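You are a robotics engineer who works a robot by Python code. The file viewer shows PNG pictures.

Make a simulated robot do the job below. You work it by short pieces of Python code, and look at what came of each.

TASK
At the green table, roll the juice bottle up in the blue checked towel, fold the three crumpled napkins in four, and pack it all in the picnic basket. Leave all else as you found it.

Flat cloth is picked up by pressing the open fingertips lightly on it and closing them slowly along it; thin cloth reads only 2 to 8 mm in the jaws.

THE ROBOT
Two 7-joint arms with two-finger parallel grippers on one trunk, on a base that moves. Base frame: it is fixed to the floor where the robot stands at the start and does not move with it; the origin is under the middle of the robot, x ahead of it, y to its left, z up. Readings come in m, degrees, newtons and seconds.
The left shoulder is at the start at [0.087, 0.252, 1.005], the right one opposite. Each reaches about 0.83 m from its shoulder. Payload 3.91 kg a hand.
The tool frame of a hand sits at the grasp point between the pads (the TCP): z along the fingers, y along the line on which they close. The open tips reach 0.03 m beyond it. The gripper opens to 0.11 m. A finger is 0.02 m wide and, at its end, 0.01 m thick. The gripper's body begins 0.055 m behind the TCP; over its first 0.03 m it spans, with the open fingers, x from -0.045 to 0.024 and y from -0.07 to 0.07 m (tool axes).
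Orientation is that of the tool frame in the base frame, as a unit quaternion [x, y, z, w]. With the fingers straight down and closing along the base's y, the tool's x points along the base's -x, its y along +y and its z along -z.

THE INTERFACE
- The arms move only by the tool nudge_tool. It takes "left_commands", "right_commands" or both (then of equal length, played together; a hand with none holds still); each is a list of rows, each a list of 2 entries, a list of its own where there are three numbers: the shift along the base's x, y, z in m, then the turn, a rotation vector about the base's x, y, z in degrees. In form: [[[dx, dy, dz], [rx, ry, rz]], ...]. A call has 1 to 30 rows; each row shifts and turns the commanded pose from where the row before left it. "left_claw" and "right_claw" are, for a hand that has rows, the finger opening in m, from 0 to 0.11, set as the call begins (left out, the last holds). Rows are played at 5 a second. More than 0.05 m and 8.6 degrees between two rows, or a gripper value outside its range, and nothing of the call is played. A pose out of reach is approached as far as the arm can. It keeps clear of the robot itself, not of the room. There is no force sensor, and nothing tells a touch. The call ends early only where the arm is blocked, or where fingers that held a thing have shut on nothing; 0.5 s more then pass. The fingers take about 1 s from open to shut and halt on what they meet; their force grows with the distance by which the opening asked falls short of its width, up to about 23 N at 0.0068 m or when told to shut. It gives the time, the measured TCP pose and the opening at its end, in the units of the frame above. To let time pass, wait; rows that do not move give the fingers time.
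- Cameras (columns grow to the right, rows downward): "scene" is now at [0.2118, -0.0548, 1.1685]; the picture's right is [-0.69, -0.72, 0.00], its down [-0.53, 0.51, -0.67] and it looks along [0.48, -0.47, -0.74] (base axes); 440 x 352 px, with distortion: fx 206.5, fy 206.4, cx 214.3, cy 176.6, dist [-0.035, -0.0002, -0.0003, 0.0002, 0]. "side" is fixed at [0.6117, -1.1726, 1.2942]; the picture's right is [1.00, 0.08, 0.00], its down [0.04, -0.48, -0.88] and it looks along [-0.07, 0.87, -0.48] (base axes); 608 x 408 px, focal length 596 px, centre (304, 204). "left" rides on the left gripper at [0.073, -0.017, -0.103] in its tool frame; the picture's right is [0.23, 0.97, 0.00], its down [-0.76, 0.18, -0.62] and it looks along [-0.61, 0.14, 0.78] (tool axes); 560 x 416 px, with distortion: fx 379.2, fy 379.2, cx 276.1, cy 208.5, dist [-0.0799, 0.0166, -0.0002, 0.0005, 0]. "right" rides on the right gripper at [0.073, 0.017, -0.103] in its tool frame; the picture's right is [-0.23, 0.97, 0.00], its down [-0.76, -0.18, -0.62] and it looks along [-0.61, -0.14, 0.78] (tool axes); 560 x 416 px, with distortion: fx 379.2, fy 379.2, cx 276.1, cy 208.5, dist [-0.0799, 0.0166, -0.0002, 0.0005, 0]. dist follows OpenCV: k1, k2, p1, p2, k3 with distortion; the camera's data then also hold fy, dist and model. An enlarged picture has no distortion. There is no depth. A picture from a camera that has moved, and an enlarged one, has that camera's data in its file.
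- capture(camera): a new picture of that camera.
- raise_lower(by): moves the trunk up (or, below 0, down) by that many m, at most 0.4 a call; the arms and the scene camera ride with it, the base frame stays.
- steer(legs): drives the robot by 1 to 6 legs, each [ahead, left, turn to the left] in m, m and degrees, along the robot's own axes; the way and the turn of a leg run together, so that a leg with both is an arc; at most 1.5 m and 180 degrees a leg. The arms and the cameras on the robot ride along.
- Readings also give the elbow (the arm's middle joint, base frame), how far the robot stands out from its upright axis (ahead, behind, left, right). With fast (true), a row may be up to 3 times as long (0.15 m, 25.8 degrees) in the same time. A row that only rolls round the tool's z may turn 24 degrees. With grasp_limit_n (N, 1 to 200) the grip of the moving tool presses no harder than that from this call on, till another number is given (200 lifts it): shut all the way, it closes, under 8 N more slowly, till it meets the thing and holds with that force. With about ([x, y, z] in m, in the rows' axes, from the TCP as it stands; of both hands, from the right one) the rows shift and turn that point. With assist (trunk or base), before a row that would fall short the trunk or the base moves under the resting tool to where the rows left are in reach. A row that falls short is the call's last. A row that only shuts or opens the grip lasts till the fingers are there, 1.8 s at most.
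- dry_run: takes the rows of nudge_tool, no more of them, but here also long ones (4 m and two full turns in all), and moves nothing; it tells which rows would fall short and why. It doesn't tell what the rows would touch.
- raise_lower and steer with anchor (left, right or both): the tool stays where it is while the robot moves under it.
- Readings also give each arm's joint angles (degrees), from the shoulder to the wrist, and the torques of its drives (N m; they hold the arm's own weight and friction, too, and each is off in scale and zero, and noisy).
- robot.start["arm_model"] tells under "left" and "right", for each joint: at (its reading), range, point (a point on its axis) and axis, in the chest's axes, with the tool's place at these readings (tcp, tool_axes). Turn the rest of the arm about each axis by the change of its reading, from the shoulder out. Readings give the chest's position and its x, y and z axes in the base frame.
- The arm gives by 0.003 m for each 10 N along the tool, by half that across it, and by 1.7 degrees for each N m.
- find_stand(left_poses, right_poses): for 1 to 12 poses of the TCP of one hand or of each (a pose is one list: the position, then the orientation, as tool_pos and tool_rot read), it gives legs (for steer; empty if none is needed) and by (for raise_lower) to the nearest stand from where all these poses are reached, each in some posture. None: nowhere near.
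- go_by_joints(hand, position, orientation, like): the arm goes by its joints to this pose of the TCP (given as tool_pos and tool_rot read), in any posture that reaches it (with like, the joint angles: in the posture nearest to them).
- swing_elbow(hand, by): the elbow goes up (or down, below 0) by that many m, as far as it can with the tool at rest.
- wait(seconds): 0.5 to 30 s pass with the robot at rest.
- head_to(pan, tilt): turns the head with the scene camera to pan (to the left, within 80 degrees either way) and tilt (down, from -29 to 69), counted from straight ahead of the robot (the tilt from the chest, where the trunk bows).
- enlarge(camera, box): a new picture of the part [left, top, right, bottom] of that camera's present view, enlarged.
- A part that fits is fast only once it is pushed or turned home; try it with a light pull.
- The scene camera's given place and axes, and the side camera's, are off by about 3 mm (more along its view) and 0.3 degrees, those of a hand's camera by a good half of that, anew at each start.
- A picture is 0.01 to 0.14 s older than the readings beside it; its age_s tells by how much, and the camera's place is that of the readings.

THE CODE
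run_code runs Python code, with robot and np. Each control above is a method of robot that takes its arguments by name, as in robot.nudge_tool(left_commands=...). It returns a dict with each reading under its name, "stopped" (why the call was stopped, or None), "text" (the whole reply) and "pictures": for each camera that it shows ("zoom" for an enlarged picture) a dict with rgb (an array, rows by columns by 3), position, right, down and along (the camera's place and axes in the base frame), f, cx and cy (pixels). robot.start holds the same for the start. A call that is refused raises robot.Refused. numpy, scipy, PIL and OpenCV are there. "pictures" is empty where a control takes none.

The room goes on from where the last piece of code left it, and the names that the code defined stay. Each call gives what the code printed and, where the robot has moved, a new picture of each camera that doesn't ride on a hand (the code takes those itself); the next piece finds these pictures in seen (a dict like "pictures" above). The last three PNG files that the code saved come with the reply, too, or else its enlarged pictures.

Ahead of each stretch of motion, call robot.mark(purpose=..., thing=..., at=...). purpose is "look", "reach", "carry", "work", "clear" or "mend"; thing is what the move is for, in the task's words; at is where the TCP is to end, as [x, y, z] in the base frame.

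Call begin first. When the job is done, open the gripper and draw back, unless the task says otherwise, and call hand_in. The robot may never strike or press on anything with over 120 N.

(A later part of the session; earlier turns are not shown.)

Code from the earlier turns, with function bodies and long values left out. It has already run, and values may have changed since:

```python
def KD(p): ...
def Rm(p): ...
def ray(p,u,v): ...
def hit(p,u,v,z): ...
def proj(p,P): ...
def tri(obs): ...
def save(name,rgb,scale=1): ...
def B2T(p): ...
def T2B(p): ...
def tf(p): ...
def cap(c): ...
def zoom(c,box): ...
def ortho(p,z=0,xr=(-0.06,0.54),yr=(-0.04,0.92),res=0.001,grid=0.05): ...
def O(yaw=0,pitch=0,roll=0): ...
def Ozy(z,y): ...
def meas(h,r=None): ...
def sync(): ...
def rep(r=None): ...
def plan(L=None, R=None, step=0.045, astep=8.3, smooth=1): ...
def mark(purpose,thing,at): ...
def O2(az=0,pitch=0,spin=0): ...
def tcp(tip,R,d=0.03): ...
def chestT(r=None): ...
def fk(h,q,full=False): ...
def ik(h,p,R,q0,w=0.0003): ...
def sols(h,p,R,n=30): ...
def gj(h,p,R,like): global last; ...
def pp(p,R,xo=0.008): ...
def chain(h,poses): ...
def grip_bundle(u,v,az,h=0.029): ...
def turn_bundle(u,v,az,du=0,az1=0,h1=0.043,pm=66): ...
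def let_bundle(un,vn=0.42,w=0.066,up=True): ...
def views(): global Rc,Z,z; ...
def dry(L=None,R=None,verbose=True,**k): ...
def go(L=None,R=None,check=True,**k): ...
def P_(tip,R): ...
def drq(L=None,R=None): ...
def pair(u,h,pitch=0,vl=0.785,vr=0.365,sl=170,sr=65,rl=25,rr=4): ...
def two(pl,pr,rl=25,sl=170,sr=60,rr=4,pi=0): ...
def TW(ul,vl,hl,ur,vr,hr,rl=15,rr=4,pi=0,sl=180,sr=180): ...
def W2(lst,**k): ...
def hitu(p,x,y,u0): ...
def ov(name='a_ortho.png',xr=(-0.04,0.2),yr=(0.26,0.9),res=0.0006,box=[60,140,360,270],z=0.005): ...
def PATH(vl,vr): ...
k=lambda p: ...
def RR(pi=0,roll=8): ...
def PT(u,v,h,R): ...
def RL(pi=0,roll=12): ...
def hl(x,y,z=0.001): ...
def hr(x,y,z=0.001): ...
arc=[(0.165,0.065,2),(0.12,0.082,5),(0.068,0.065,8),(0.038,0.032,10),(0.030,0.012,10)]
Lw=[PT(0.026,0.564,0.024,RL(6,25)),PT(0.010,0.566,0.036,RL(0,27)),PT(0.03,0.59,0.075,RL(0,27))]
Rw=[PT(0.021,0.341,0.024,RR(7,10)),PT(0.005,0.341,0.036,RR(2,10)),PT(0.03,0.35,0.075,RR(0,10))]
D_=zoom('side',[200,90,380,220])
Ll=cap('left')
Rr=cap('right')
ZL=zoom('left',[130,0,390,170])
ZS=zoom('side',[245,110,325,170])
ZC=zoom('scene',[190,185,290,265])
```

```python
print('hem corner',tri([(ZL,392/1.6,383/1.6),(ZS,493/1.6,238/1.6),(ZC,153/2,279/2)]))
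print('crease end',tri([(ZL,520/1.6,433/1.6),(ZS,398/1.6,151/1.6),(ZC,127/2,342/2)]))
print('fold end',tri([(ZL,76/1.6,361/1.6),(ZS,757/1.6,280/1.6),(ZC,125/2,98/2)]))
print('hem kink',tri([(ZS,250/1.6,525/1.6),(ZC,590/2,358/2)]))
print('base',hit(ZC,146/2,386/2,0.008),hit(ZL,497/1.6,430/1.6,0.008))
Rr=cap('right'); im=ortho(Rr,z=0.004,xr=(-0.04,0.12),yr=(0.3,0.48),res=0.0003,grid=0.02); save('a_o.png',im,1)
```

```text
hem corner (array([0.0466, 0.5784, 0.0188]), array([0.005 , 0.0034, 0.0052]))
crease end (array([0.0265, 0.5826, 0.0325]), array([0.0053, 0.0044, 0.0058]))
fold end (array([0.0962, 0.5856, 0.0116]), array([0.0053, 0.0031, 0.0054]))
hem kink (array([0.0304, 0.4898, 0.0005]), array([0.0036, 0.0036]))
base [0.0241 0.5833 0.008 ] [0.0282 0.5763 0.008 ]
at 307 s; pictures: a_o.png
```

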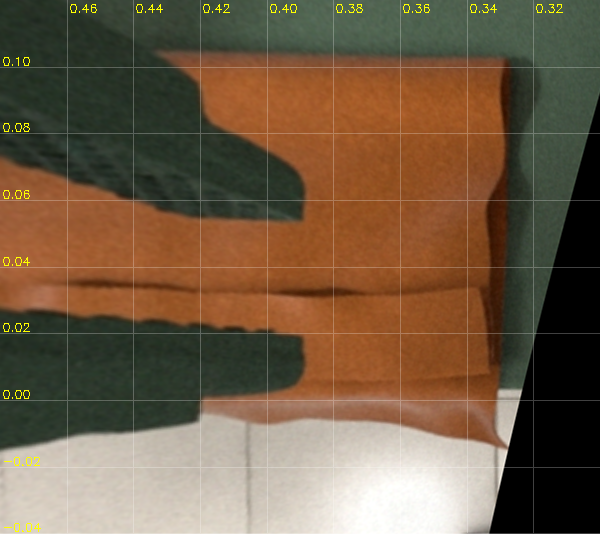

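```python
def FW(u,v,h,R,w=0.06,s=-1):
    off=R.apply([0,s*(w/2+0.007),0.03])
    return (np.array([u,v,h])-off,R)
Rw=[FW(0.085,0.45,0.07,RR(-25,10)),FW(0.078,0.562,0.035,RR(-40,10)),FW(0.072,0.567,0.009,RR(-40,10)),FW(0.042,0.566,0.010,RR(-40,12))]
Rw2=[FW(0.024,0.561,0.014,RR(-28,18)),FW(0.006,0.55,0.017,RR(-15,25))]
Lw=[PT(0.09,0.72,0.09,RL(0,15)),PT(0.14,0.83,0.08,O(100,0,-4))]
Lw=Lw+[Lw[-1]]*2
print(dry(Lw+[Lw[-1]]*2,Rw+Rw2))
mark('mend','orange napkin',tuple(Rw[-1][0]))
go(L=Lw,R=Rw,lc=0.045,rc=0.06,step=0.03)
ZS=zoom('side',[225,95,345,185]); save('a_side.png',ZS['rgb'],1.6)
Rr=cap('right'); save('a_r.png',Rr['rgb'],1.6)
```

```text
every row is in reach
True
12 rows
t 310.0 stopped: None
left p [0.1405 0.833  0.1096] err [ 0.5  0.9 -0.3] aerr 0.2 w 0.0451 z [-0.   -0.07 -1.  ] y [-0.98 -0.17  0.01]
   q [134.7, 52.8, -82.4, 104.8, -78.0, 99.6, -26.1] tq [16.14, 0.01, 7.49, 0.0, -0.08, -0.27, 0.15] elb [-0.06  1.07  0.23]
right p [0.0327 0.556  0.0558] err [-0.2 -0.3  0.1] aerr 0.3 w 0.06 z [-0.64  0.16 -0.75] y [-0.77 -0.13  0.63]
   q [133.0, 18.5, -97.5, 93.1, 138.1, -87.5, -23.5] tq [17.13, 0.05, 8.07, -1.87, 0.67, -0.1, 0.01] elb [0.04 0.24 0.22]
at 311 s; pictures: scene, side, a_side.png, a_r.png
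```

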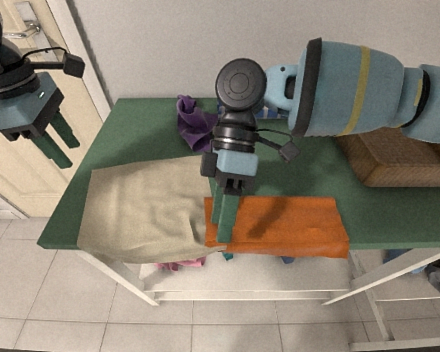

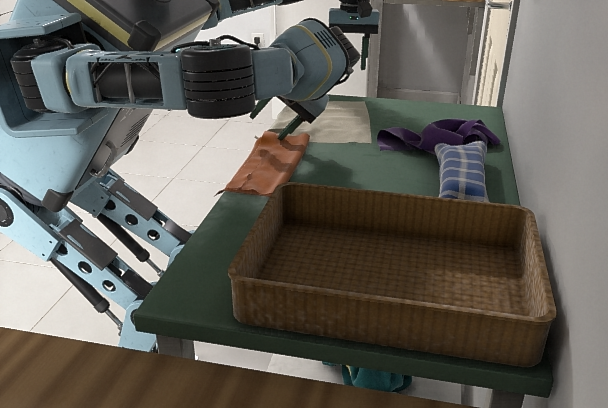

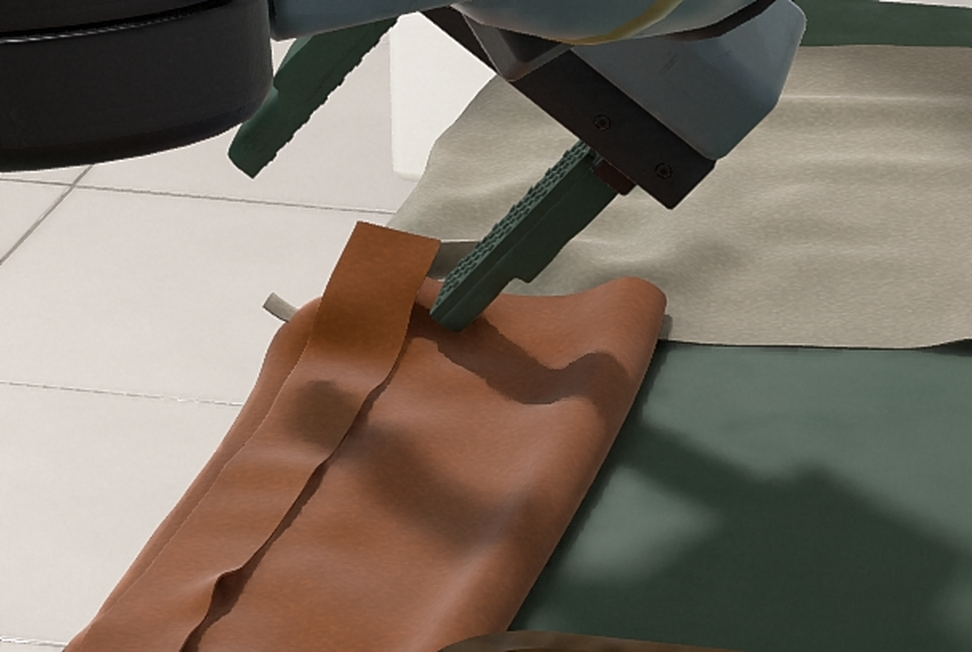

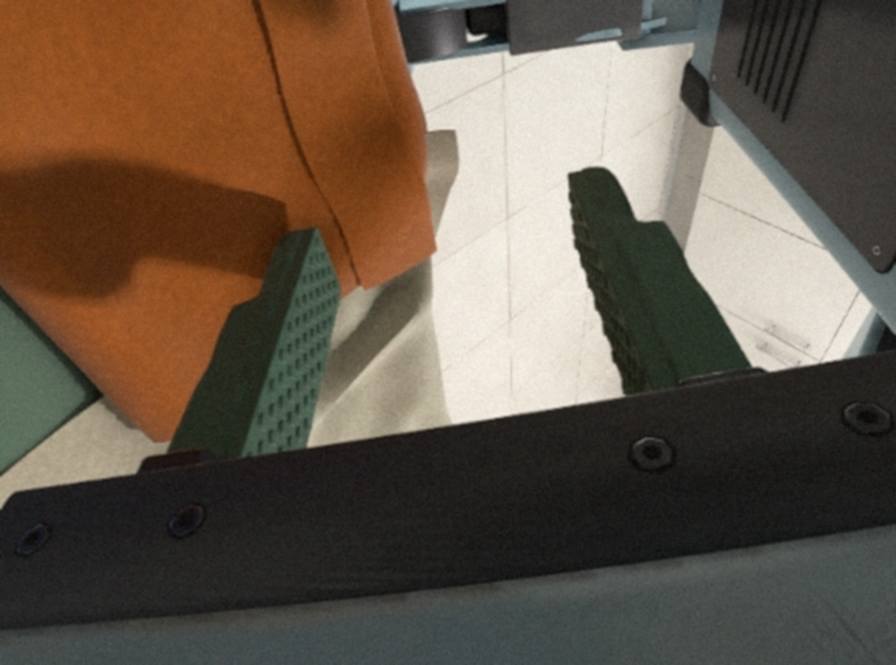

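```python
Rw2=[FW(0.024,0.564,0.011,RR(-38,14)),FW(0.010,0.557,0.016,RR(-22,20)),FW(-0.006,0.547,0.018,RR(-12,25))]
go(R=Rw2,step=0.01)
ZS=zoom('side',[225,95,345,185]); save('a_side.png',ZS['rgb'],1.6)
Rr=cap('right'); save('a_r.png',Rr['rgb'],1.6)
```

```text
8 rows
t 312.6 stopped: None
left p [0.1405 0.8329 0.1098] err [ 0.5  0.8 -0.1] aerr 0.4 w 0.0451 z [-0.   -0.08 -1.  ] y [-0.98 -0.17  0.01]
   q [135.0, 52.8, -82.3, 104.7, -77.8, 99.8, -26.0] tq [16.12, -1.04, 8.39, 0.43, -0.2, -0.29, 0.15] elb [-0.06  1.07  0.22]
right p [-0.037   0.5303  0.0513] err [-1.1 -1.  -0.3] aerr 0.5 w 0.06 z [-0.2   0.41 -0.89] y [-0.98 -0.09  0.18]
   q [141.8, 36.1, -99.1, 132.2, 111.9, -56.5, -2.8] tq [13.38, -0.22, 7.31, -2.42, 0.3, 0.37, 0.07] elb [-0.    0.15  0.26]
at 313 s; pictures: scene, side, a_side.png, a_r.png
```

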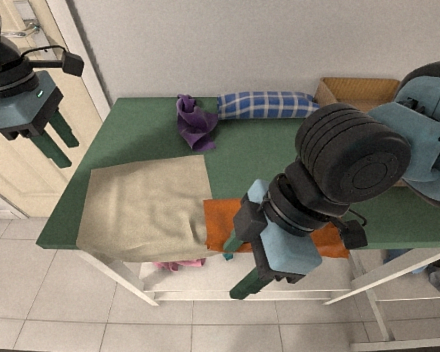

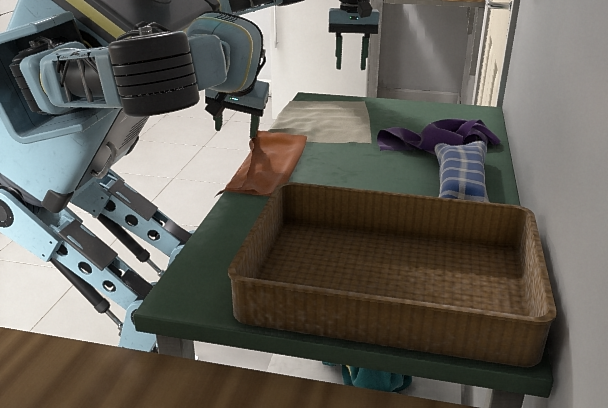

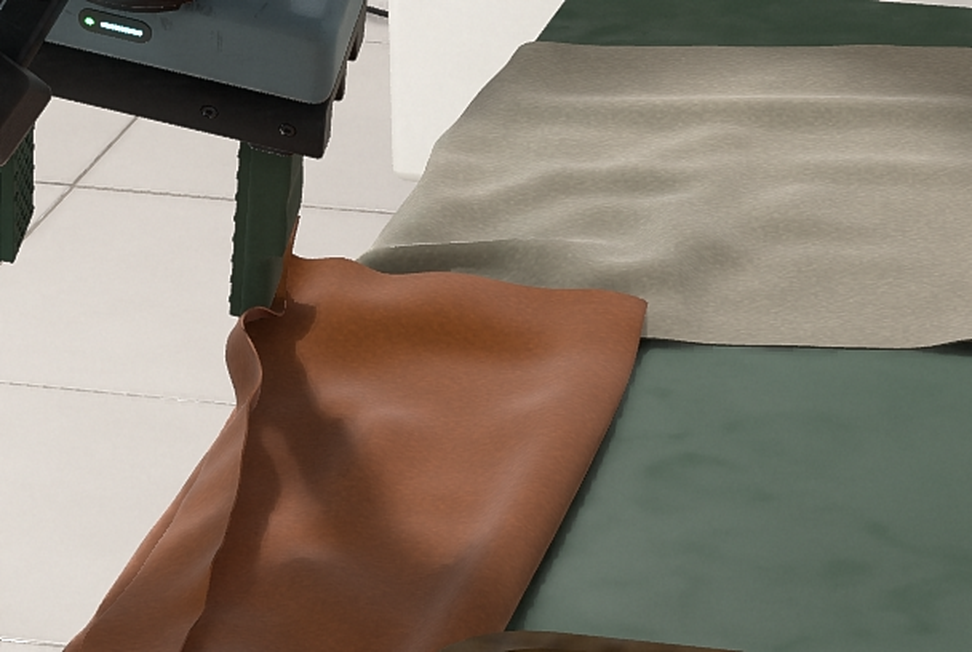

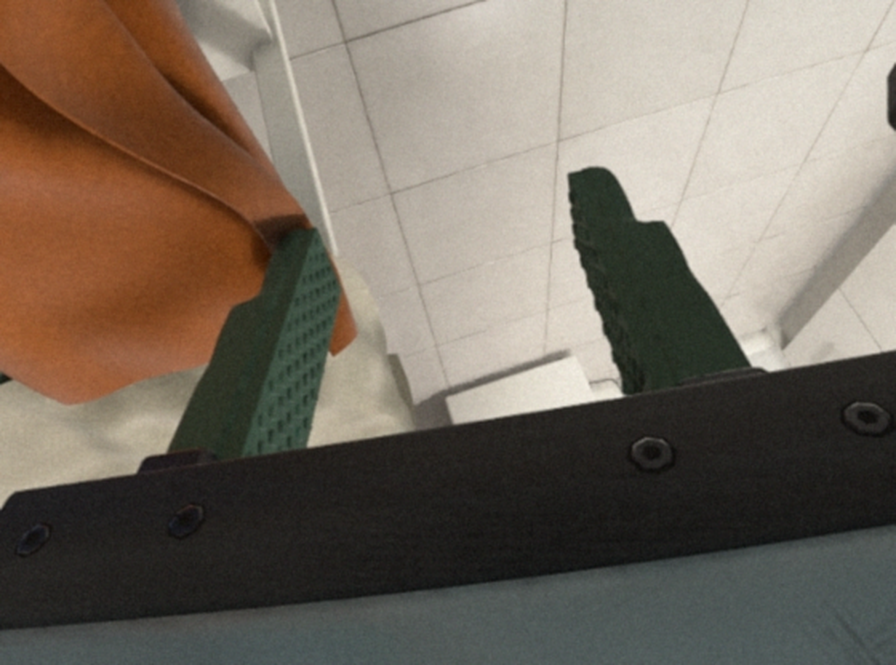

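```python
Rw=[FW(0.006,0.53,0.015,O(105,-18,18)),FW(0.011,0.50,0.009,O(120,-22,8)),FW(0.013,0.43,0.006,O(122,-20,0))]
go(R=Rw,step=0.012)
ZS=zoom('side',[205,105,325,205]); save('a_side.png',ZS['rgb'],1.6)
Rr=cap('right'); save('a_r.png',Rr['rgb'],1.6)
ZC=zoom('scene',[190,175,360,275]); save('a_scene.png',ZC['rgb'],2)
```

```text
12 rows
t 315.6 stopped: None
left p [0.1405 0.8328 0.1098] err [ 0.5  0.7 -0.1] aerr 0.2 w 0.0451 z [-0.   -0.07 -1.  ] y [-0.98 -0.17  0.01]
   q [134.9, 52.8, -82.3, 104.8, -77.9, 99.7, -26.1] tq [15.64, -0.79, 7.63, -0.34, -0.27, -0.21, 0.17] elb [-0.06  1.07  0.22]
right p [-0.0072  0.4092  0.0448] err [-1.  -1.2 -0.1] aerr 0.4 w 0.06 z [-0.34  0.01 -0.94] y [-0.8  -0.53  0.29]
   q [141.1, 42.9, -100.2, 124.0, 119.4, -87.7, -43.6] tq [14.29, -1.05, 6.94, -2.14, 0.39, -0.23, 0.05] elb [-0.03  0.11  0.25]
at 316 s; pictures: scene, side, a_side.png, a_r.png, a_scene.png
```

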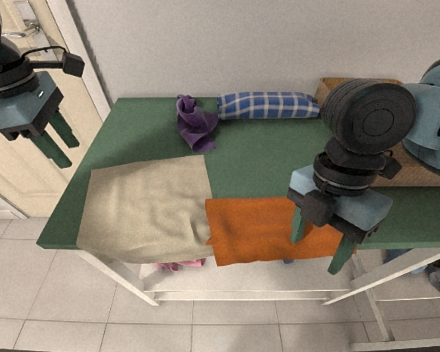

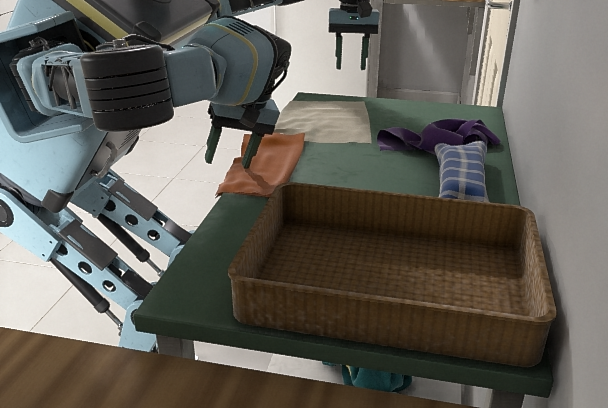

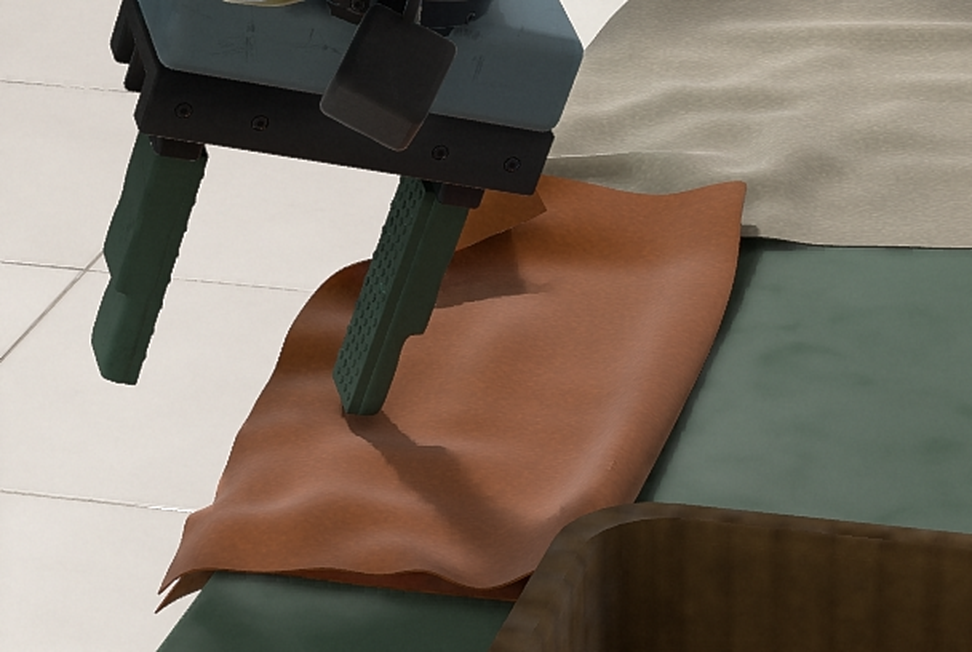

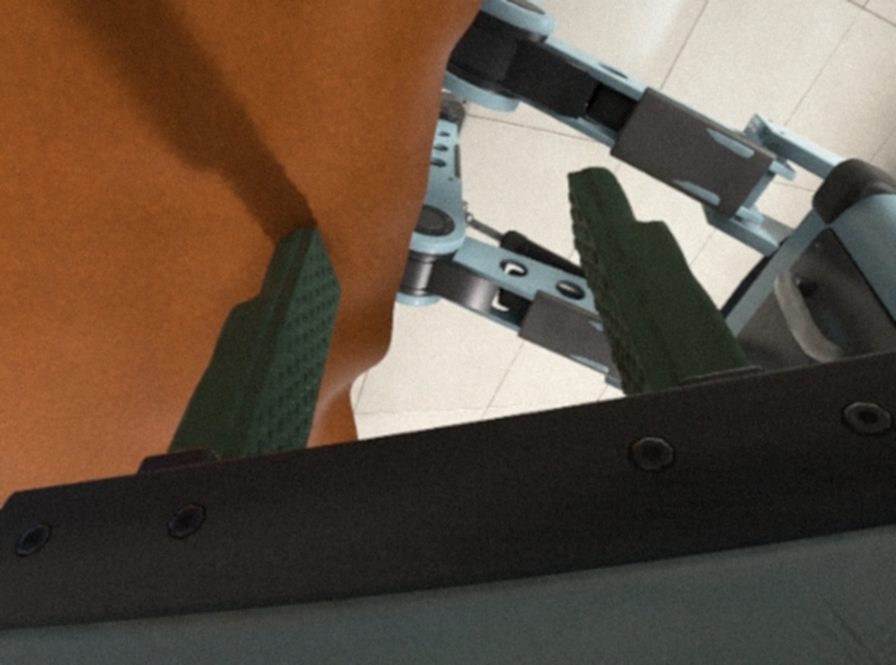

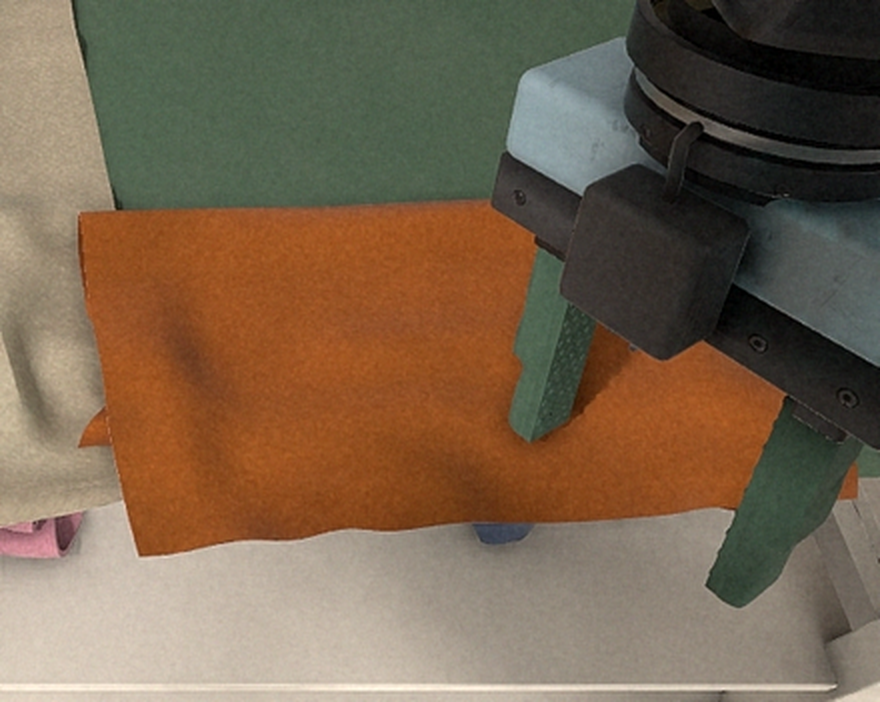

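```python
mark('reach','beige napkin',(0.18,0.6,0.09))
go(R=[FW(0.02,0.43,0.04,O(115,-18,3)),PT(0.10,0.54,0.085,O(105,-5,8)),PT(0.175,0.605,0.065,O(100,0,6))],rc=0.043,step=0.04)
ov(xr=(-0.08,0.3),box=[60,120,360,280])
Ll=cap('left'); Rr=cap('right'); save('a_r.png',np.hstack([Ll['rgb'],Rr['rgb']]),1.2)
ZS=zoom('side',[205,90,385,210]); save('a_side.png',ZS['rgb'],1.6)
```

```text
9 rows
t 318.7 stopped: None
left p [0.1408 0.8333 0.1098] err [ 0.8  1.2 -0.1] aerr 0.2 w 0.0451 z [-0.   -0.07 -1.  ] y [-0.99 -0.17  0.01]
   q [134.8, 52.9, -82.4, 104.7, -78.0, 99.7, -26.2] tq [15.21, 0.24, 7.46, 0.27, -0.05, -0.26, 0.06] elb [-0.06  1.07  0.22]
right p [0.1749 0.6011 0.0943] err [-0.1 -0.8 -0.5] aerr 0.2 w 0.043 z [-0.    0.1  -0.99] y [-0.98 -0.17 -0.02]
   q [144.7, 7.0, -100.2, 77.5, 112.6, -81.4, -32.0] tq [18.83, 2.3, 7.42, -2.86, -0.02, 0.13, 0.07] elb [0.04 0.31 0.29]
at 319 s; pictures: scene, side, a_ortho.png, a_r.png, a_side.png
```

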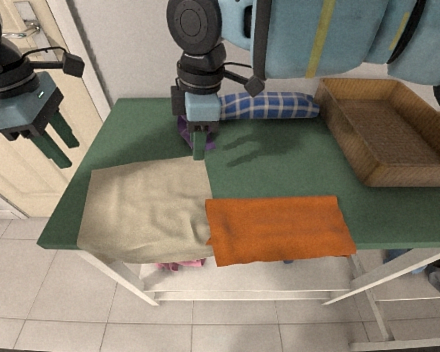

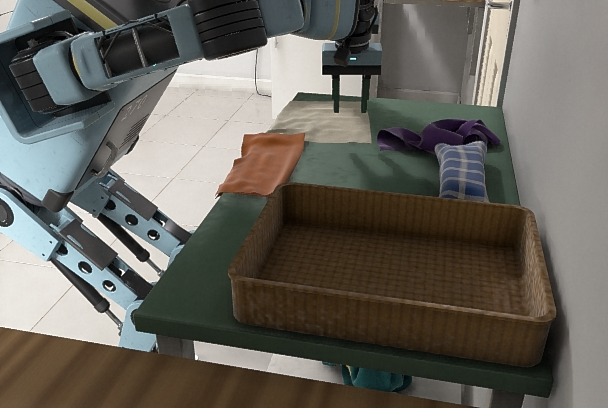

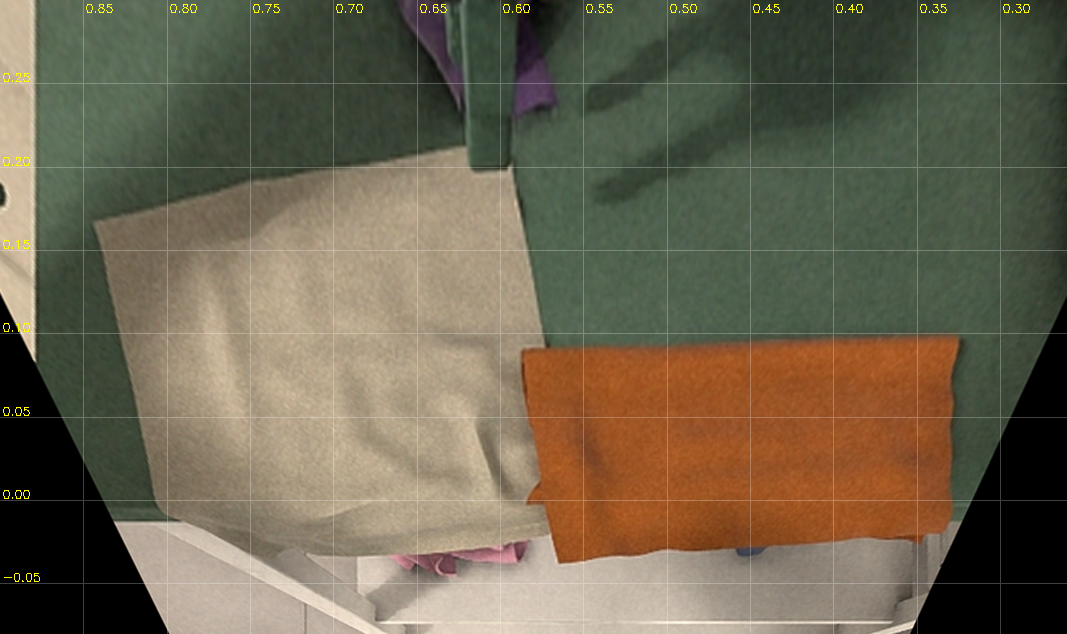

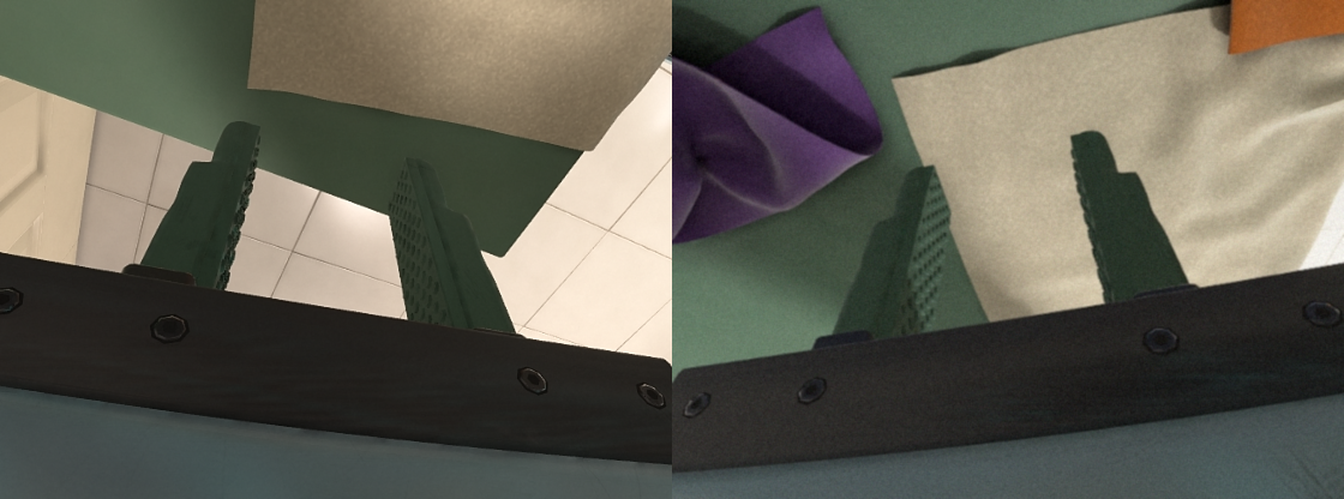

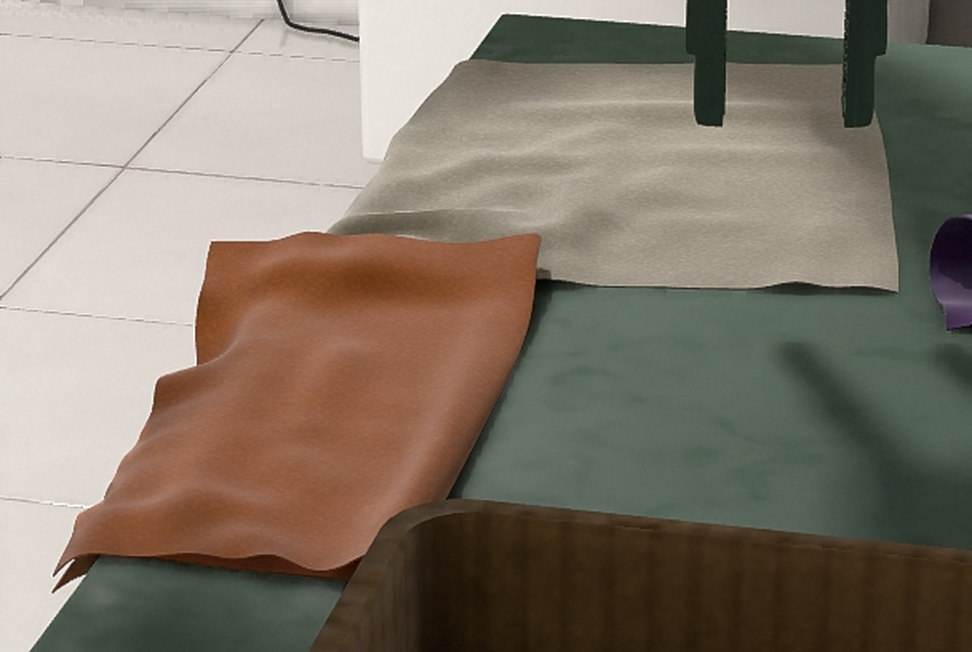

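```python
co=hl(248,88); eo=hl(430,120); ci=hr(892,78); ei=hr(1100,32)
print(co,eo,hl(253,0),ci,ei,hr(985,310))
def corner_pinch(c,e,side,back=0.025,inn=0.012):
    d=(c-e)[:2]; d/=np.linalg.norm(d); n=np.array([-d[1],d[0]])*side
    p=c[:2]-d*back+n*inn
    return p,90+np.degrees(np.arctan2(d[1],d[0]))
pl,sl=corner_pinch(co,eo,-1,0.027); pr,sr=corner_pinch(ci,ei,1,0.027); print(pl,sl,pr,sr)
mark('reach','beige napkin',(0.17,0.71,0.03))
go(L=[PT(*pl,0.025,O(sl,0,-1)),PT(*pl,0.008,O(sl,0,0)),PT(*pl,-0.001,O(sl,0,0))],
   R=[PT(*pr,0.025,O(sr,0,2)),PT(*pr,0.008,O(sr,0,0)),PT(*pr,0.0,O(sr,0,0))],lc=0.044,rc=0.044,step=0.025)
Ll=cap('left'); Rr=cap('right'); im1=np.hstack([Ll['rgb'],Rr['rgb']])
go(L=[None],R=[None],lc=0,rc=0,grasp_limit_n=7.5)
Ll=cap('left'); Rr=cap('right'); save('a_r.png',np.vstack([im1,np.hstack([Ll['rgb'],Rr['rgb']])]),1.2)
ov(xr=(-0.08,0.32),box=[60,120,360,280])
```

```text
[0.1771 0.8387 0.001 ] [0.0899 0.8192 0.001 ] [0.1867 0.8021 0.001 ] [0.2207 0.5948 0.001 ] [0.134  0.5805 0.001 ] [0.1937 0.7545 0.001 ]
[0.1534 0.8211] 102.60531331731752 [0.1921 0.6022] 99.36584671162205
5 rows
t 320.5 stopped: None
left p [0.1537 0.8219 0.0315] err [0.3 0.8 2.5] aerr 0.4 w 0.0439 z [-0.   -0.01 -1.  ] y [-0.98 -0.22  0.  ]
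   q [127.8, 50.0, -86.5, 105.0, -87.0, 94.4, -22.3] tq [13.19, 1.25, 6.16, 0.61, -0.37, 0.0, 0.12] elb [-0.05  1.06  0.2 ]
right p [0.1908 0.6015 0.033 ] err [-1.3 -0.7  3. ] aerr 0.4 w 0.0428 z [ 0.01  0.   -1.  ] y [-0.99 -0.16 -0.01]
   q [140.6, 2.3, -105.7, 72.4, 108.9, -80.5, -32.7] tq [15.59, 0.87, 5.29, -2.2, 0.02, -0.25, 0.03] elb [0.04 0.33 0.26]
1 rows
t 324.4 stopped: None
left p [0.153  0.8216 0.0315] err [-0.3  0.5  2.5] aerr 0.4 w 0.0021 z [ 0.   -0.01 -1.  ] y [-0.98 -0.22 -0.  ]
   q [129.1, 50.1, -88.1, 105.4, -86.6, 93.6, -22.1] tq [13.46, 1.08, 6.42, 0.07, -0.37, -0.13, 0.06] elb [-0.05  1.06  0.2 ]
right p [0.1904 0.6019 0.033 ] err [-1.7 -0.4  3. ] aerr 0.4 w 0.0023 z [ 0.01  0.   -1.  ] y [-0.99 -0.17 -0.01]
   q [140.5, 2.3, -105.4, 72.4, 108.8, -80.6, -32.9] tq [16.56, 1.62, 5.5, -3.01, -0.21, 0.14, 0.05] elb [0.04 0.33 0.26]
at 324 s; pictures: scene, side, a_r.png, a_ortho.png
```

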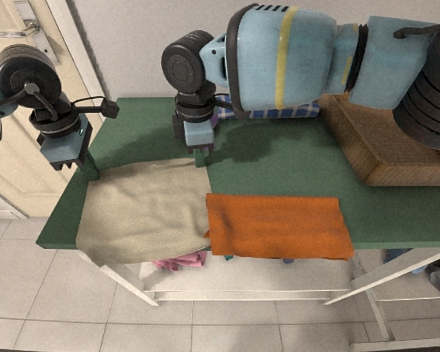

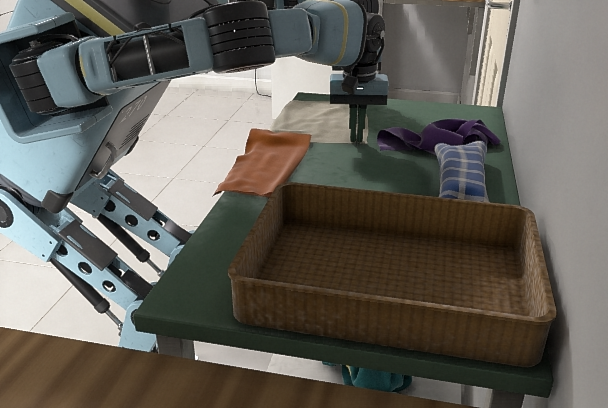

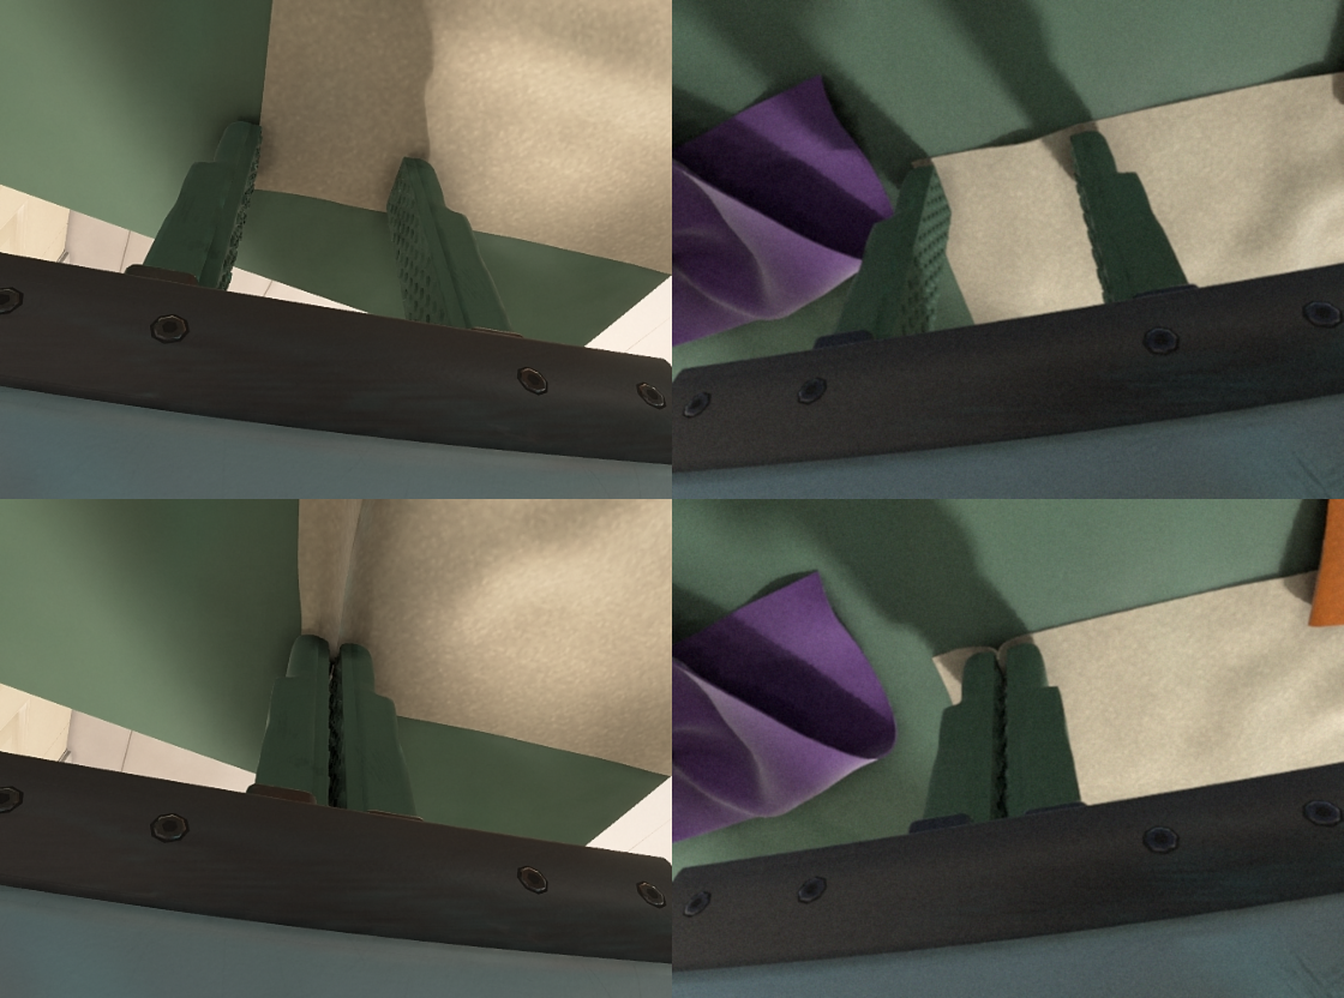

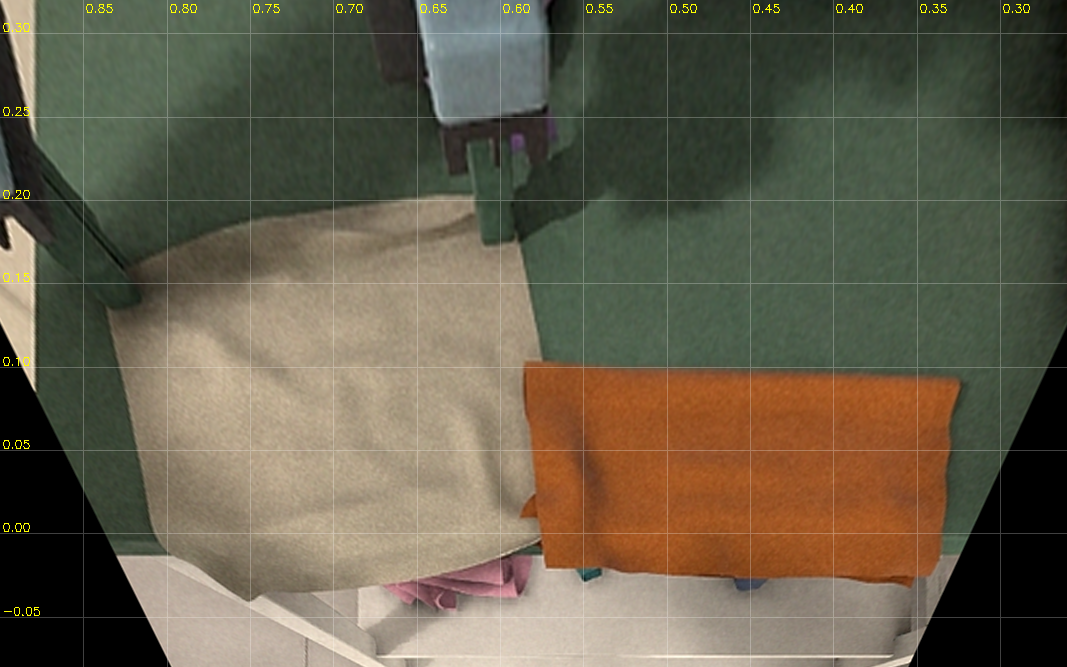

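```python
mark('work','beige napkin',(0.19,0.7,0.075))
go(L=[PT(0.178,0.814,0.02,O(96,0,-2)),PT(0.196,0.806,0.045,RL(0,5))],R=[PT(0.187,0.595,0.02,O(95,0,2)),PT(0.182,0.586,0.042,RR(0,8))],grasp_limit_n=20,step=0.015)
D_=zoom('side',[200,60,440,240]); save('a_side.png',D_['rgb'],1.5); ov(xr=(-0.08,0.32),box=[60,120,360,280])
```

```text
6 rows
t 326.0 stopped: None
left p [0.1962 0.8094 0.0752] err [0.2 0.8 0.3] aerr 0.1 w 0.0021 z [-0.   -0.09 -1.  ] y [-1. -0.  0.]
   q [130.7, 44.6, -84.2, 92.7, -82.3, 95.6, -40.8] tq [18.34, 0.7, 8.56, 0.83, -0.16, -0.33, 0.16] elb [-0.03  1.03  0.21]
right p [0.1806 0.5809 0.0713] err [-1.4 -0.9 -0.4] aerr 0.4 w 0.0021 z [ 0.    0.14 -0.99] y [-1. -0. -0.]
   q [142.9, 11.3, -102.1, 81.5, 111.5, -76.7, -23.2] tq [18.9, 0.64, 8.3, -2.98, 0.19, 0.02, 0.09] elb [0.04 0.28 0.28]
at 326 s; pictures: scene, side, a_side.png, a_ortho.png
```

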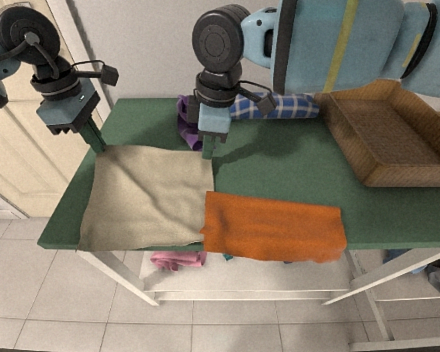

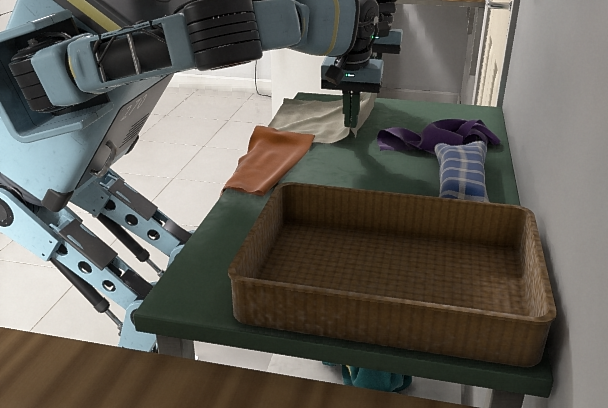

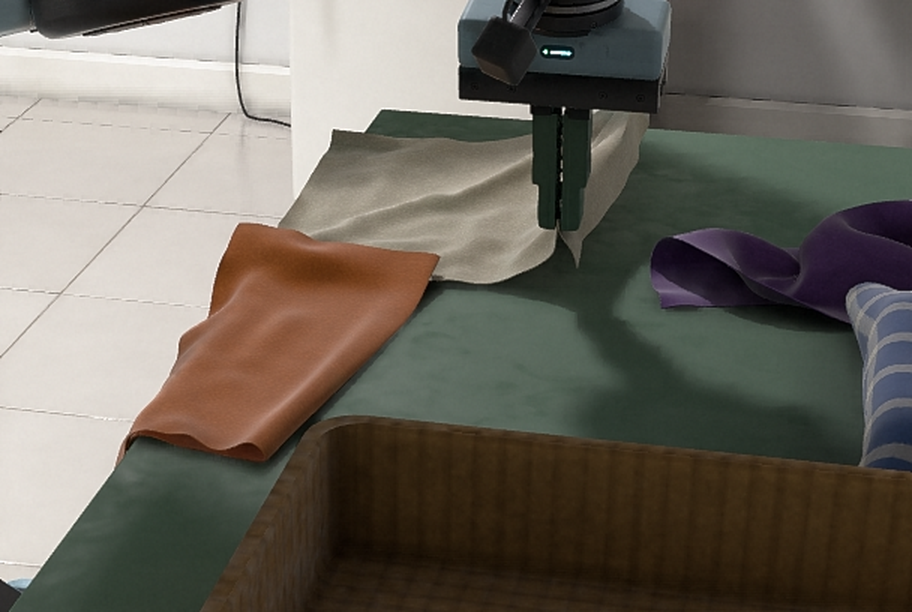

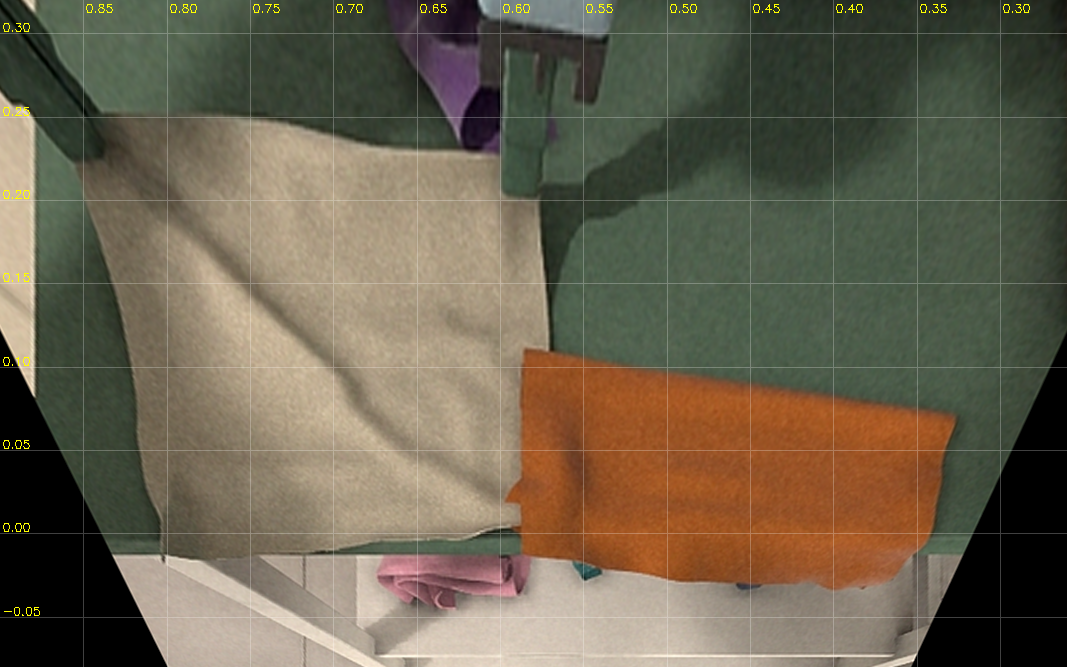

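```python
mark('work','beige napkin',(0.045,0.68,0.045))
Lw=[PT(0.168,0.803,0.066,RL(2,5)),PT(0.122,0.80,0.082,RL(4,5)),PT(0.07,0.796,0.065,RL(5,5)),PT(0.042,0.793,0.032,RL(5,5)),PT(0.035,0.792,0.012,RL(5,5))]
Rw=[PT(0.165,0.583,0.058,RR(0,12)),PT(0.128,0.58,0.072,RR(0,16)),PT(0.09,0.576,0.06,RR(0,20)),PT(0.068,0.574,0.036,RR(0,22)),PT(0.062,0.573,0.021,RR(0,22))]
go(L=Lw,R=Rw,step=0.02)
D_=zoom('side',[200,80,380,210]); save('a_side.png',D_['rgb'],1.5); ov(xr=(-0.08,0.25),box=[60,120,360,280])
Ll=cap('left'); Rr=cap('right'); save('a_r.png',np.hstack([Ll['rgb'],Rr['rgb']]),1.2)
```

```text
13 rows
t 329.3 stopped: None
left p [0.0326 0.796  0.0414] err [ 0.2  1.4 -0.4] aerr 0.4 w 0.0021 z [ 0.08 -0.09 -0.99] y [-1.   -0.01 -0.08]
   q [128.7, 61.1, -83.9, 134.8, -85.7, 89.1, -15.9] tq [11.83, 0.86, 6.77, -0.39, -0.17, -0.29, 0.06] elb [-0.1  1.1  0.2]
right p [0.061  0.5613 0.049 ] err [-1.  -0.4  0.2] aerr 0.3 w 0.0021 z [ 0.    0.37 -0.93] y [-1. -0. -0.]
   q [143.0, 27.7, -101.7, 117.1, 103.8, -58.2, -3.9] tq [15.57, 0.0, 8.22, -2.45, 0.07, 0.23, 0.1] elb [0.01 0.19 0.27]
at 329 s; pictures: scene, side, a_side.png, a_ortho.png, a_r.png
```

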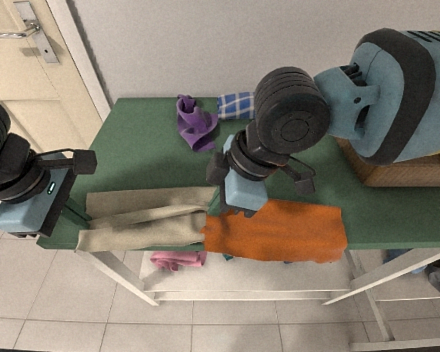

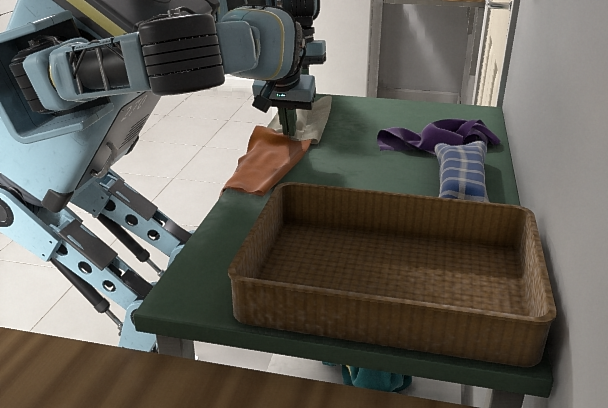

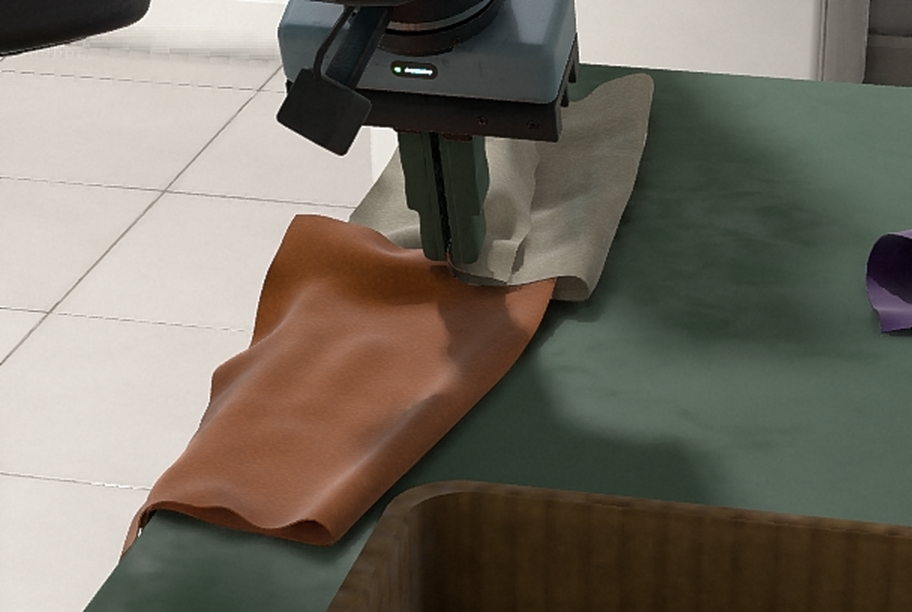

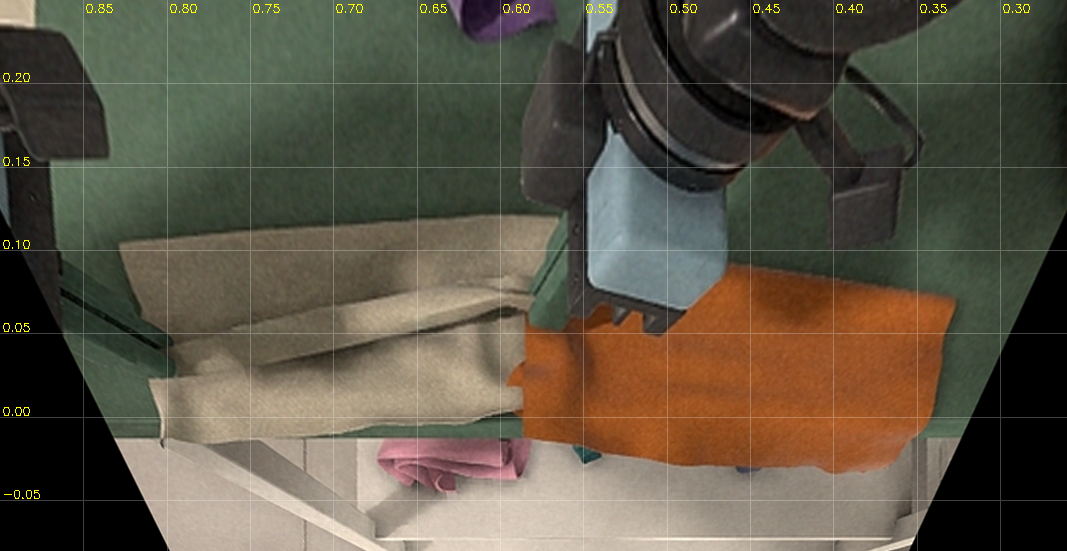

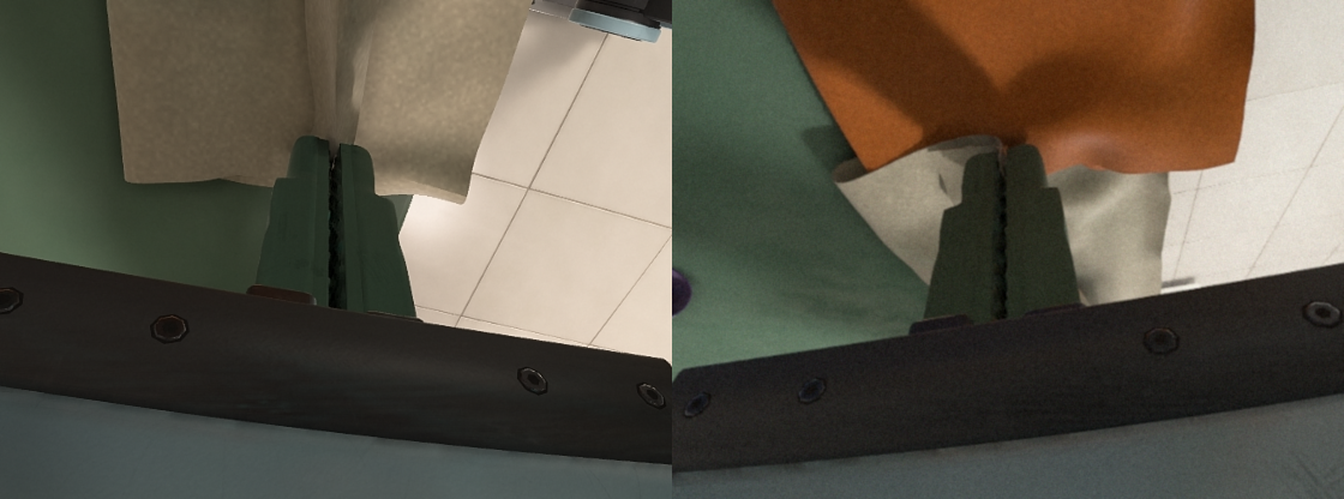

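```python
mark('clear','beige napkin',(0.05,0.68,0.08))
go(L=[None],R=[None],lc=0.04,rc=0.04,quiet=True)
go(L=[PT(0.035,0.795,0.055,RL(3,5))],R=[PT(0.062,0.565,0.06,RR(-8,22))],step=0.02)
D_=zoom('side',[200,70,380,200]); save('a_side.png',D_['rgb'],1.5); ov(xr=(-0.08,0.25),box=[60,120,360,280])
Ll=cap('left'); Rr=cap('right'); save('a_r.png',np.hstack([Ll['rgb'],Rr['rgb']]),1.2)
```

```text
3 rows
t 331.4 stopped: None
left p [0.0342 0.7993 0.0848] err [ 0.7  1.7 -0. ] aerr 0.2 w 0.04 z [ 0.05 -0.09 -0.99] y [-1.   -0.01 -0.05]
   q [132.6, 60.1, -79.8, 131.4, -77.7, 94.1, -17.2] tq [11.91, -0.12, 6.24, 0.01, -0.34, -0.53, 0.11] elb [-0.09  1.09  0.21]
right p [0.065  0.5535 0.0879] err [-1.1 -0.4  0.4] aerr 0.2 w 0.04 z [-0.14  0.37 -0.92] y [-0.99 -0.05  0.13]
   q [142.9, 28.4, -96.8, 110.3, 117.5, -66.4, -14.3] tq [15.4, -0.36, 8.08, -3.06, 0.14, 0.35, 0.05] elb [0.01 0.19 0.27]
at 331 s; pictures: scene, side, a_side.png, a_ortho.png, a_r.png
```

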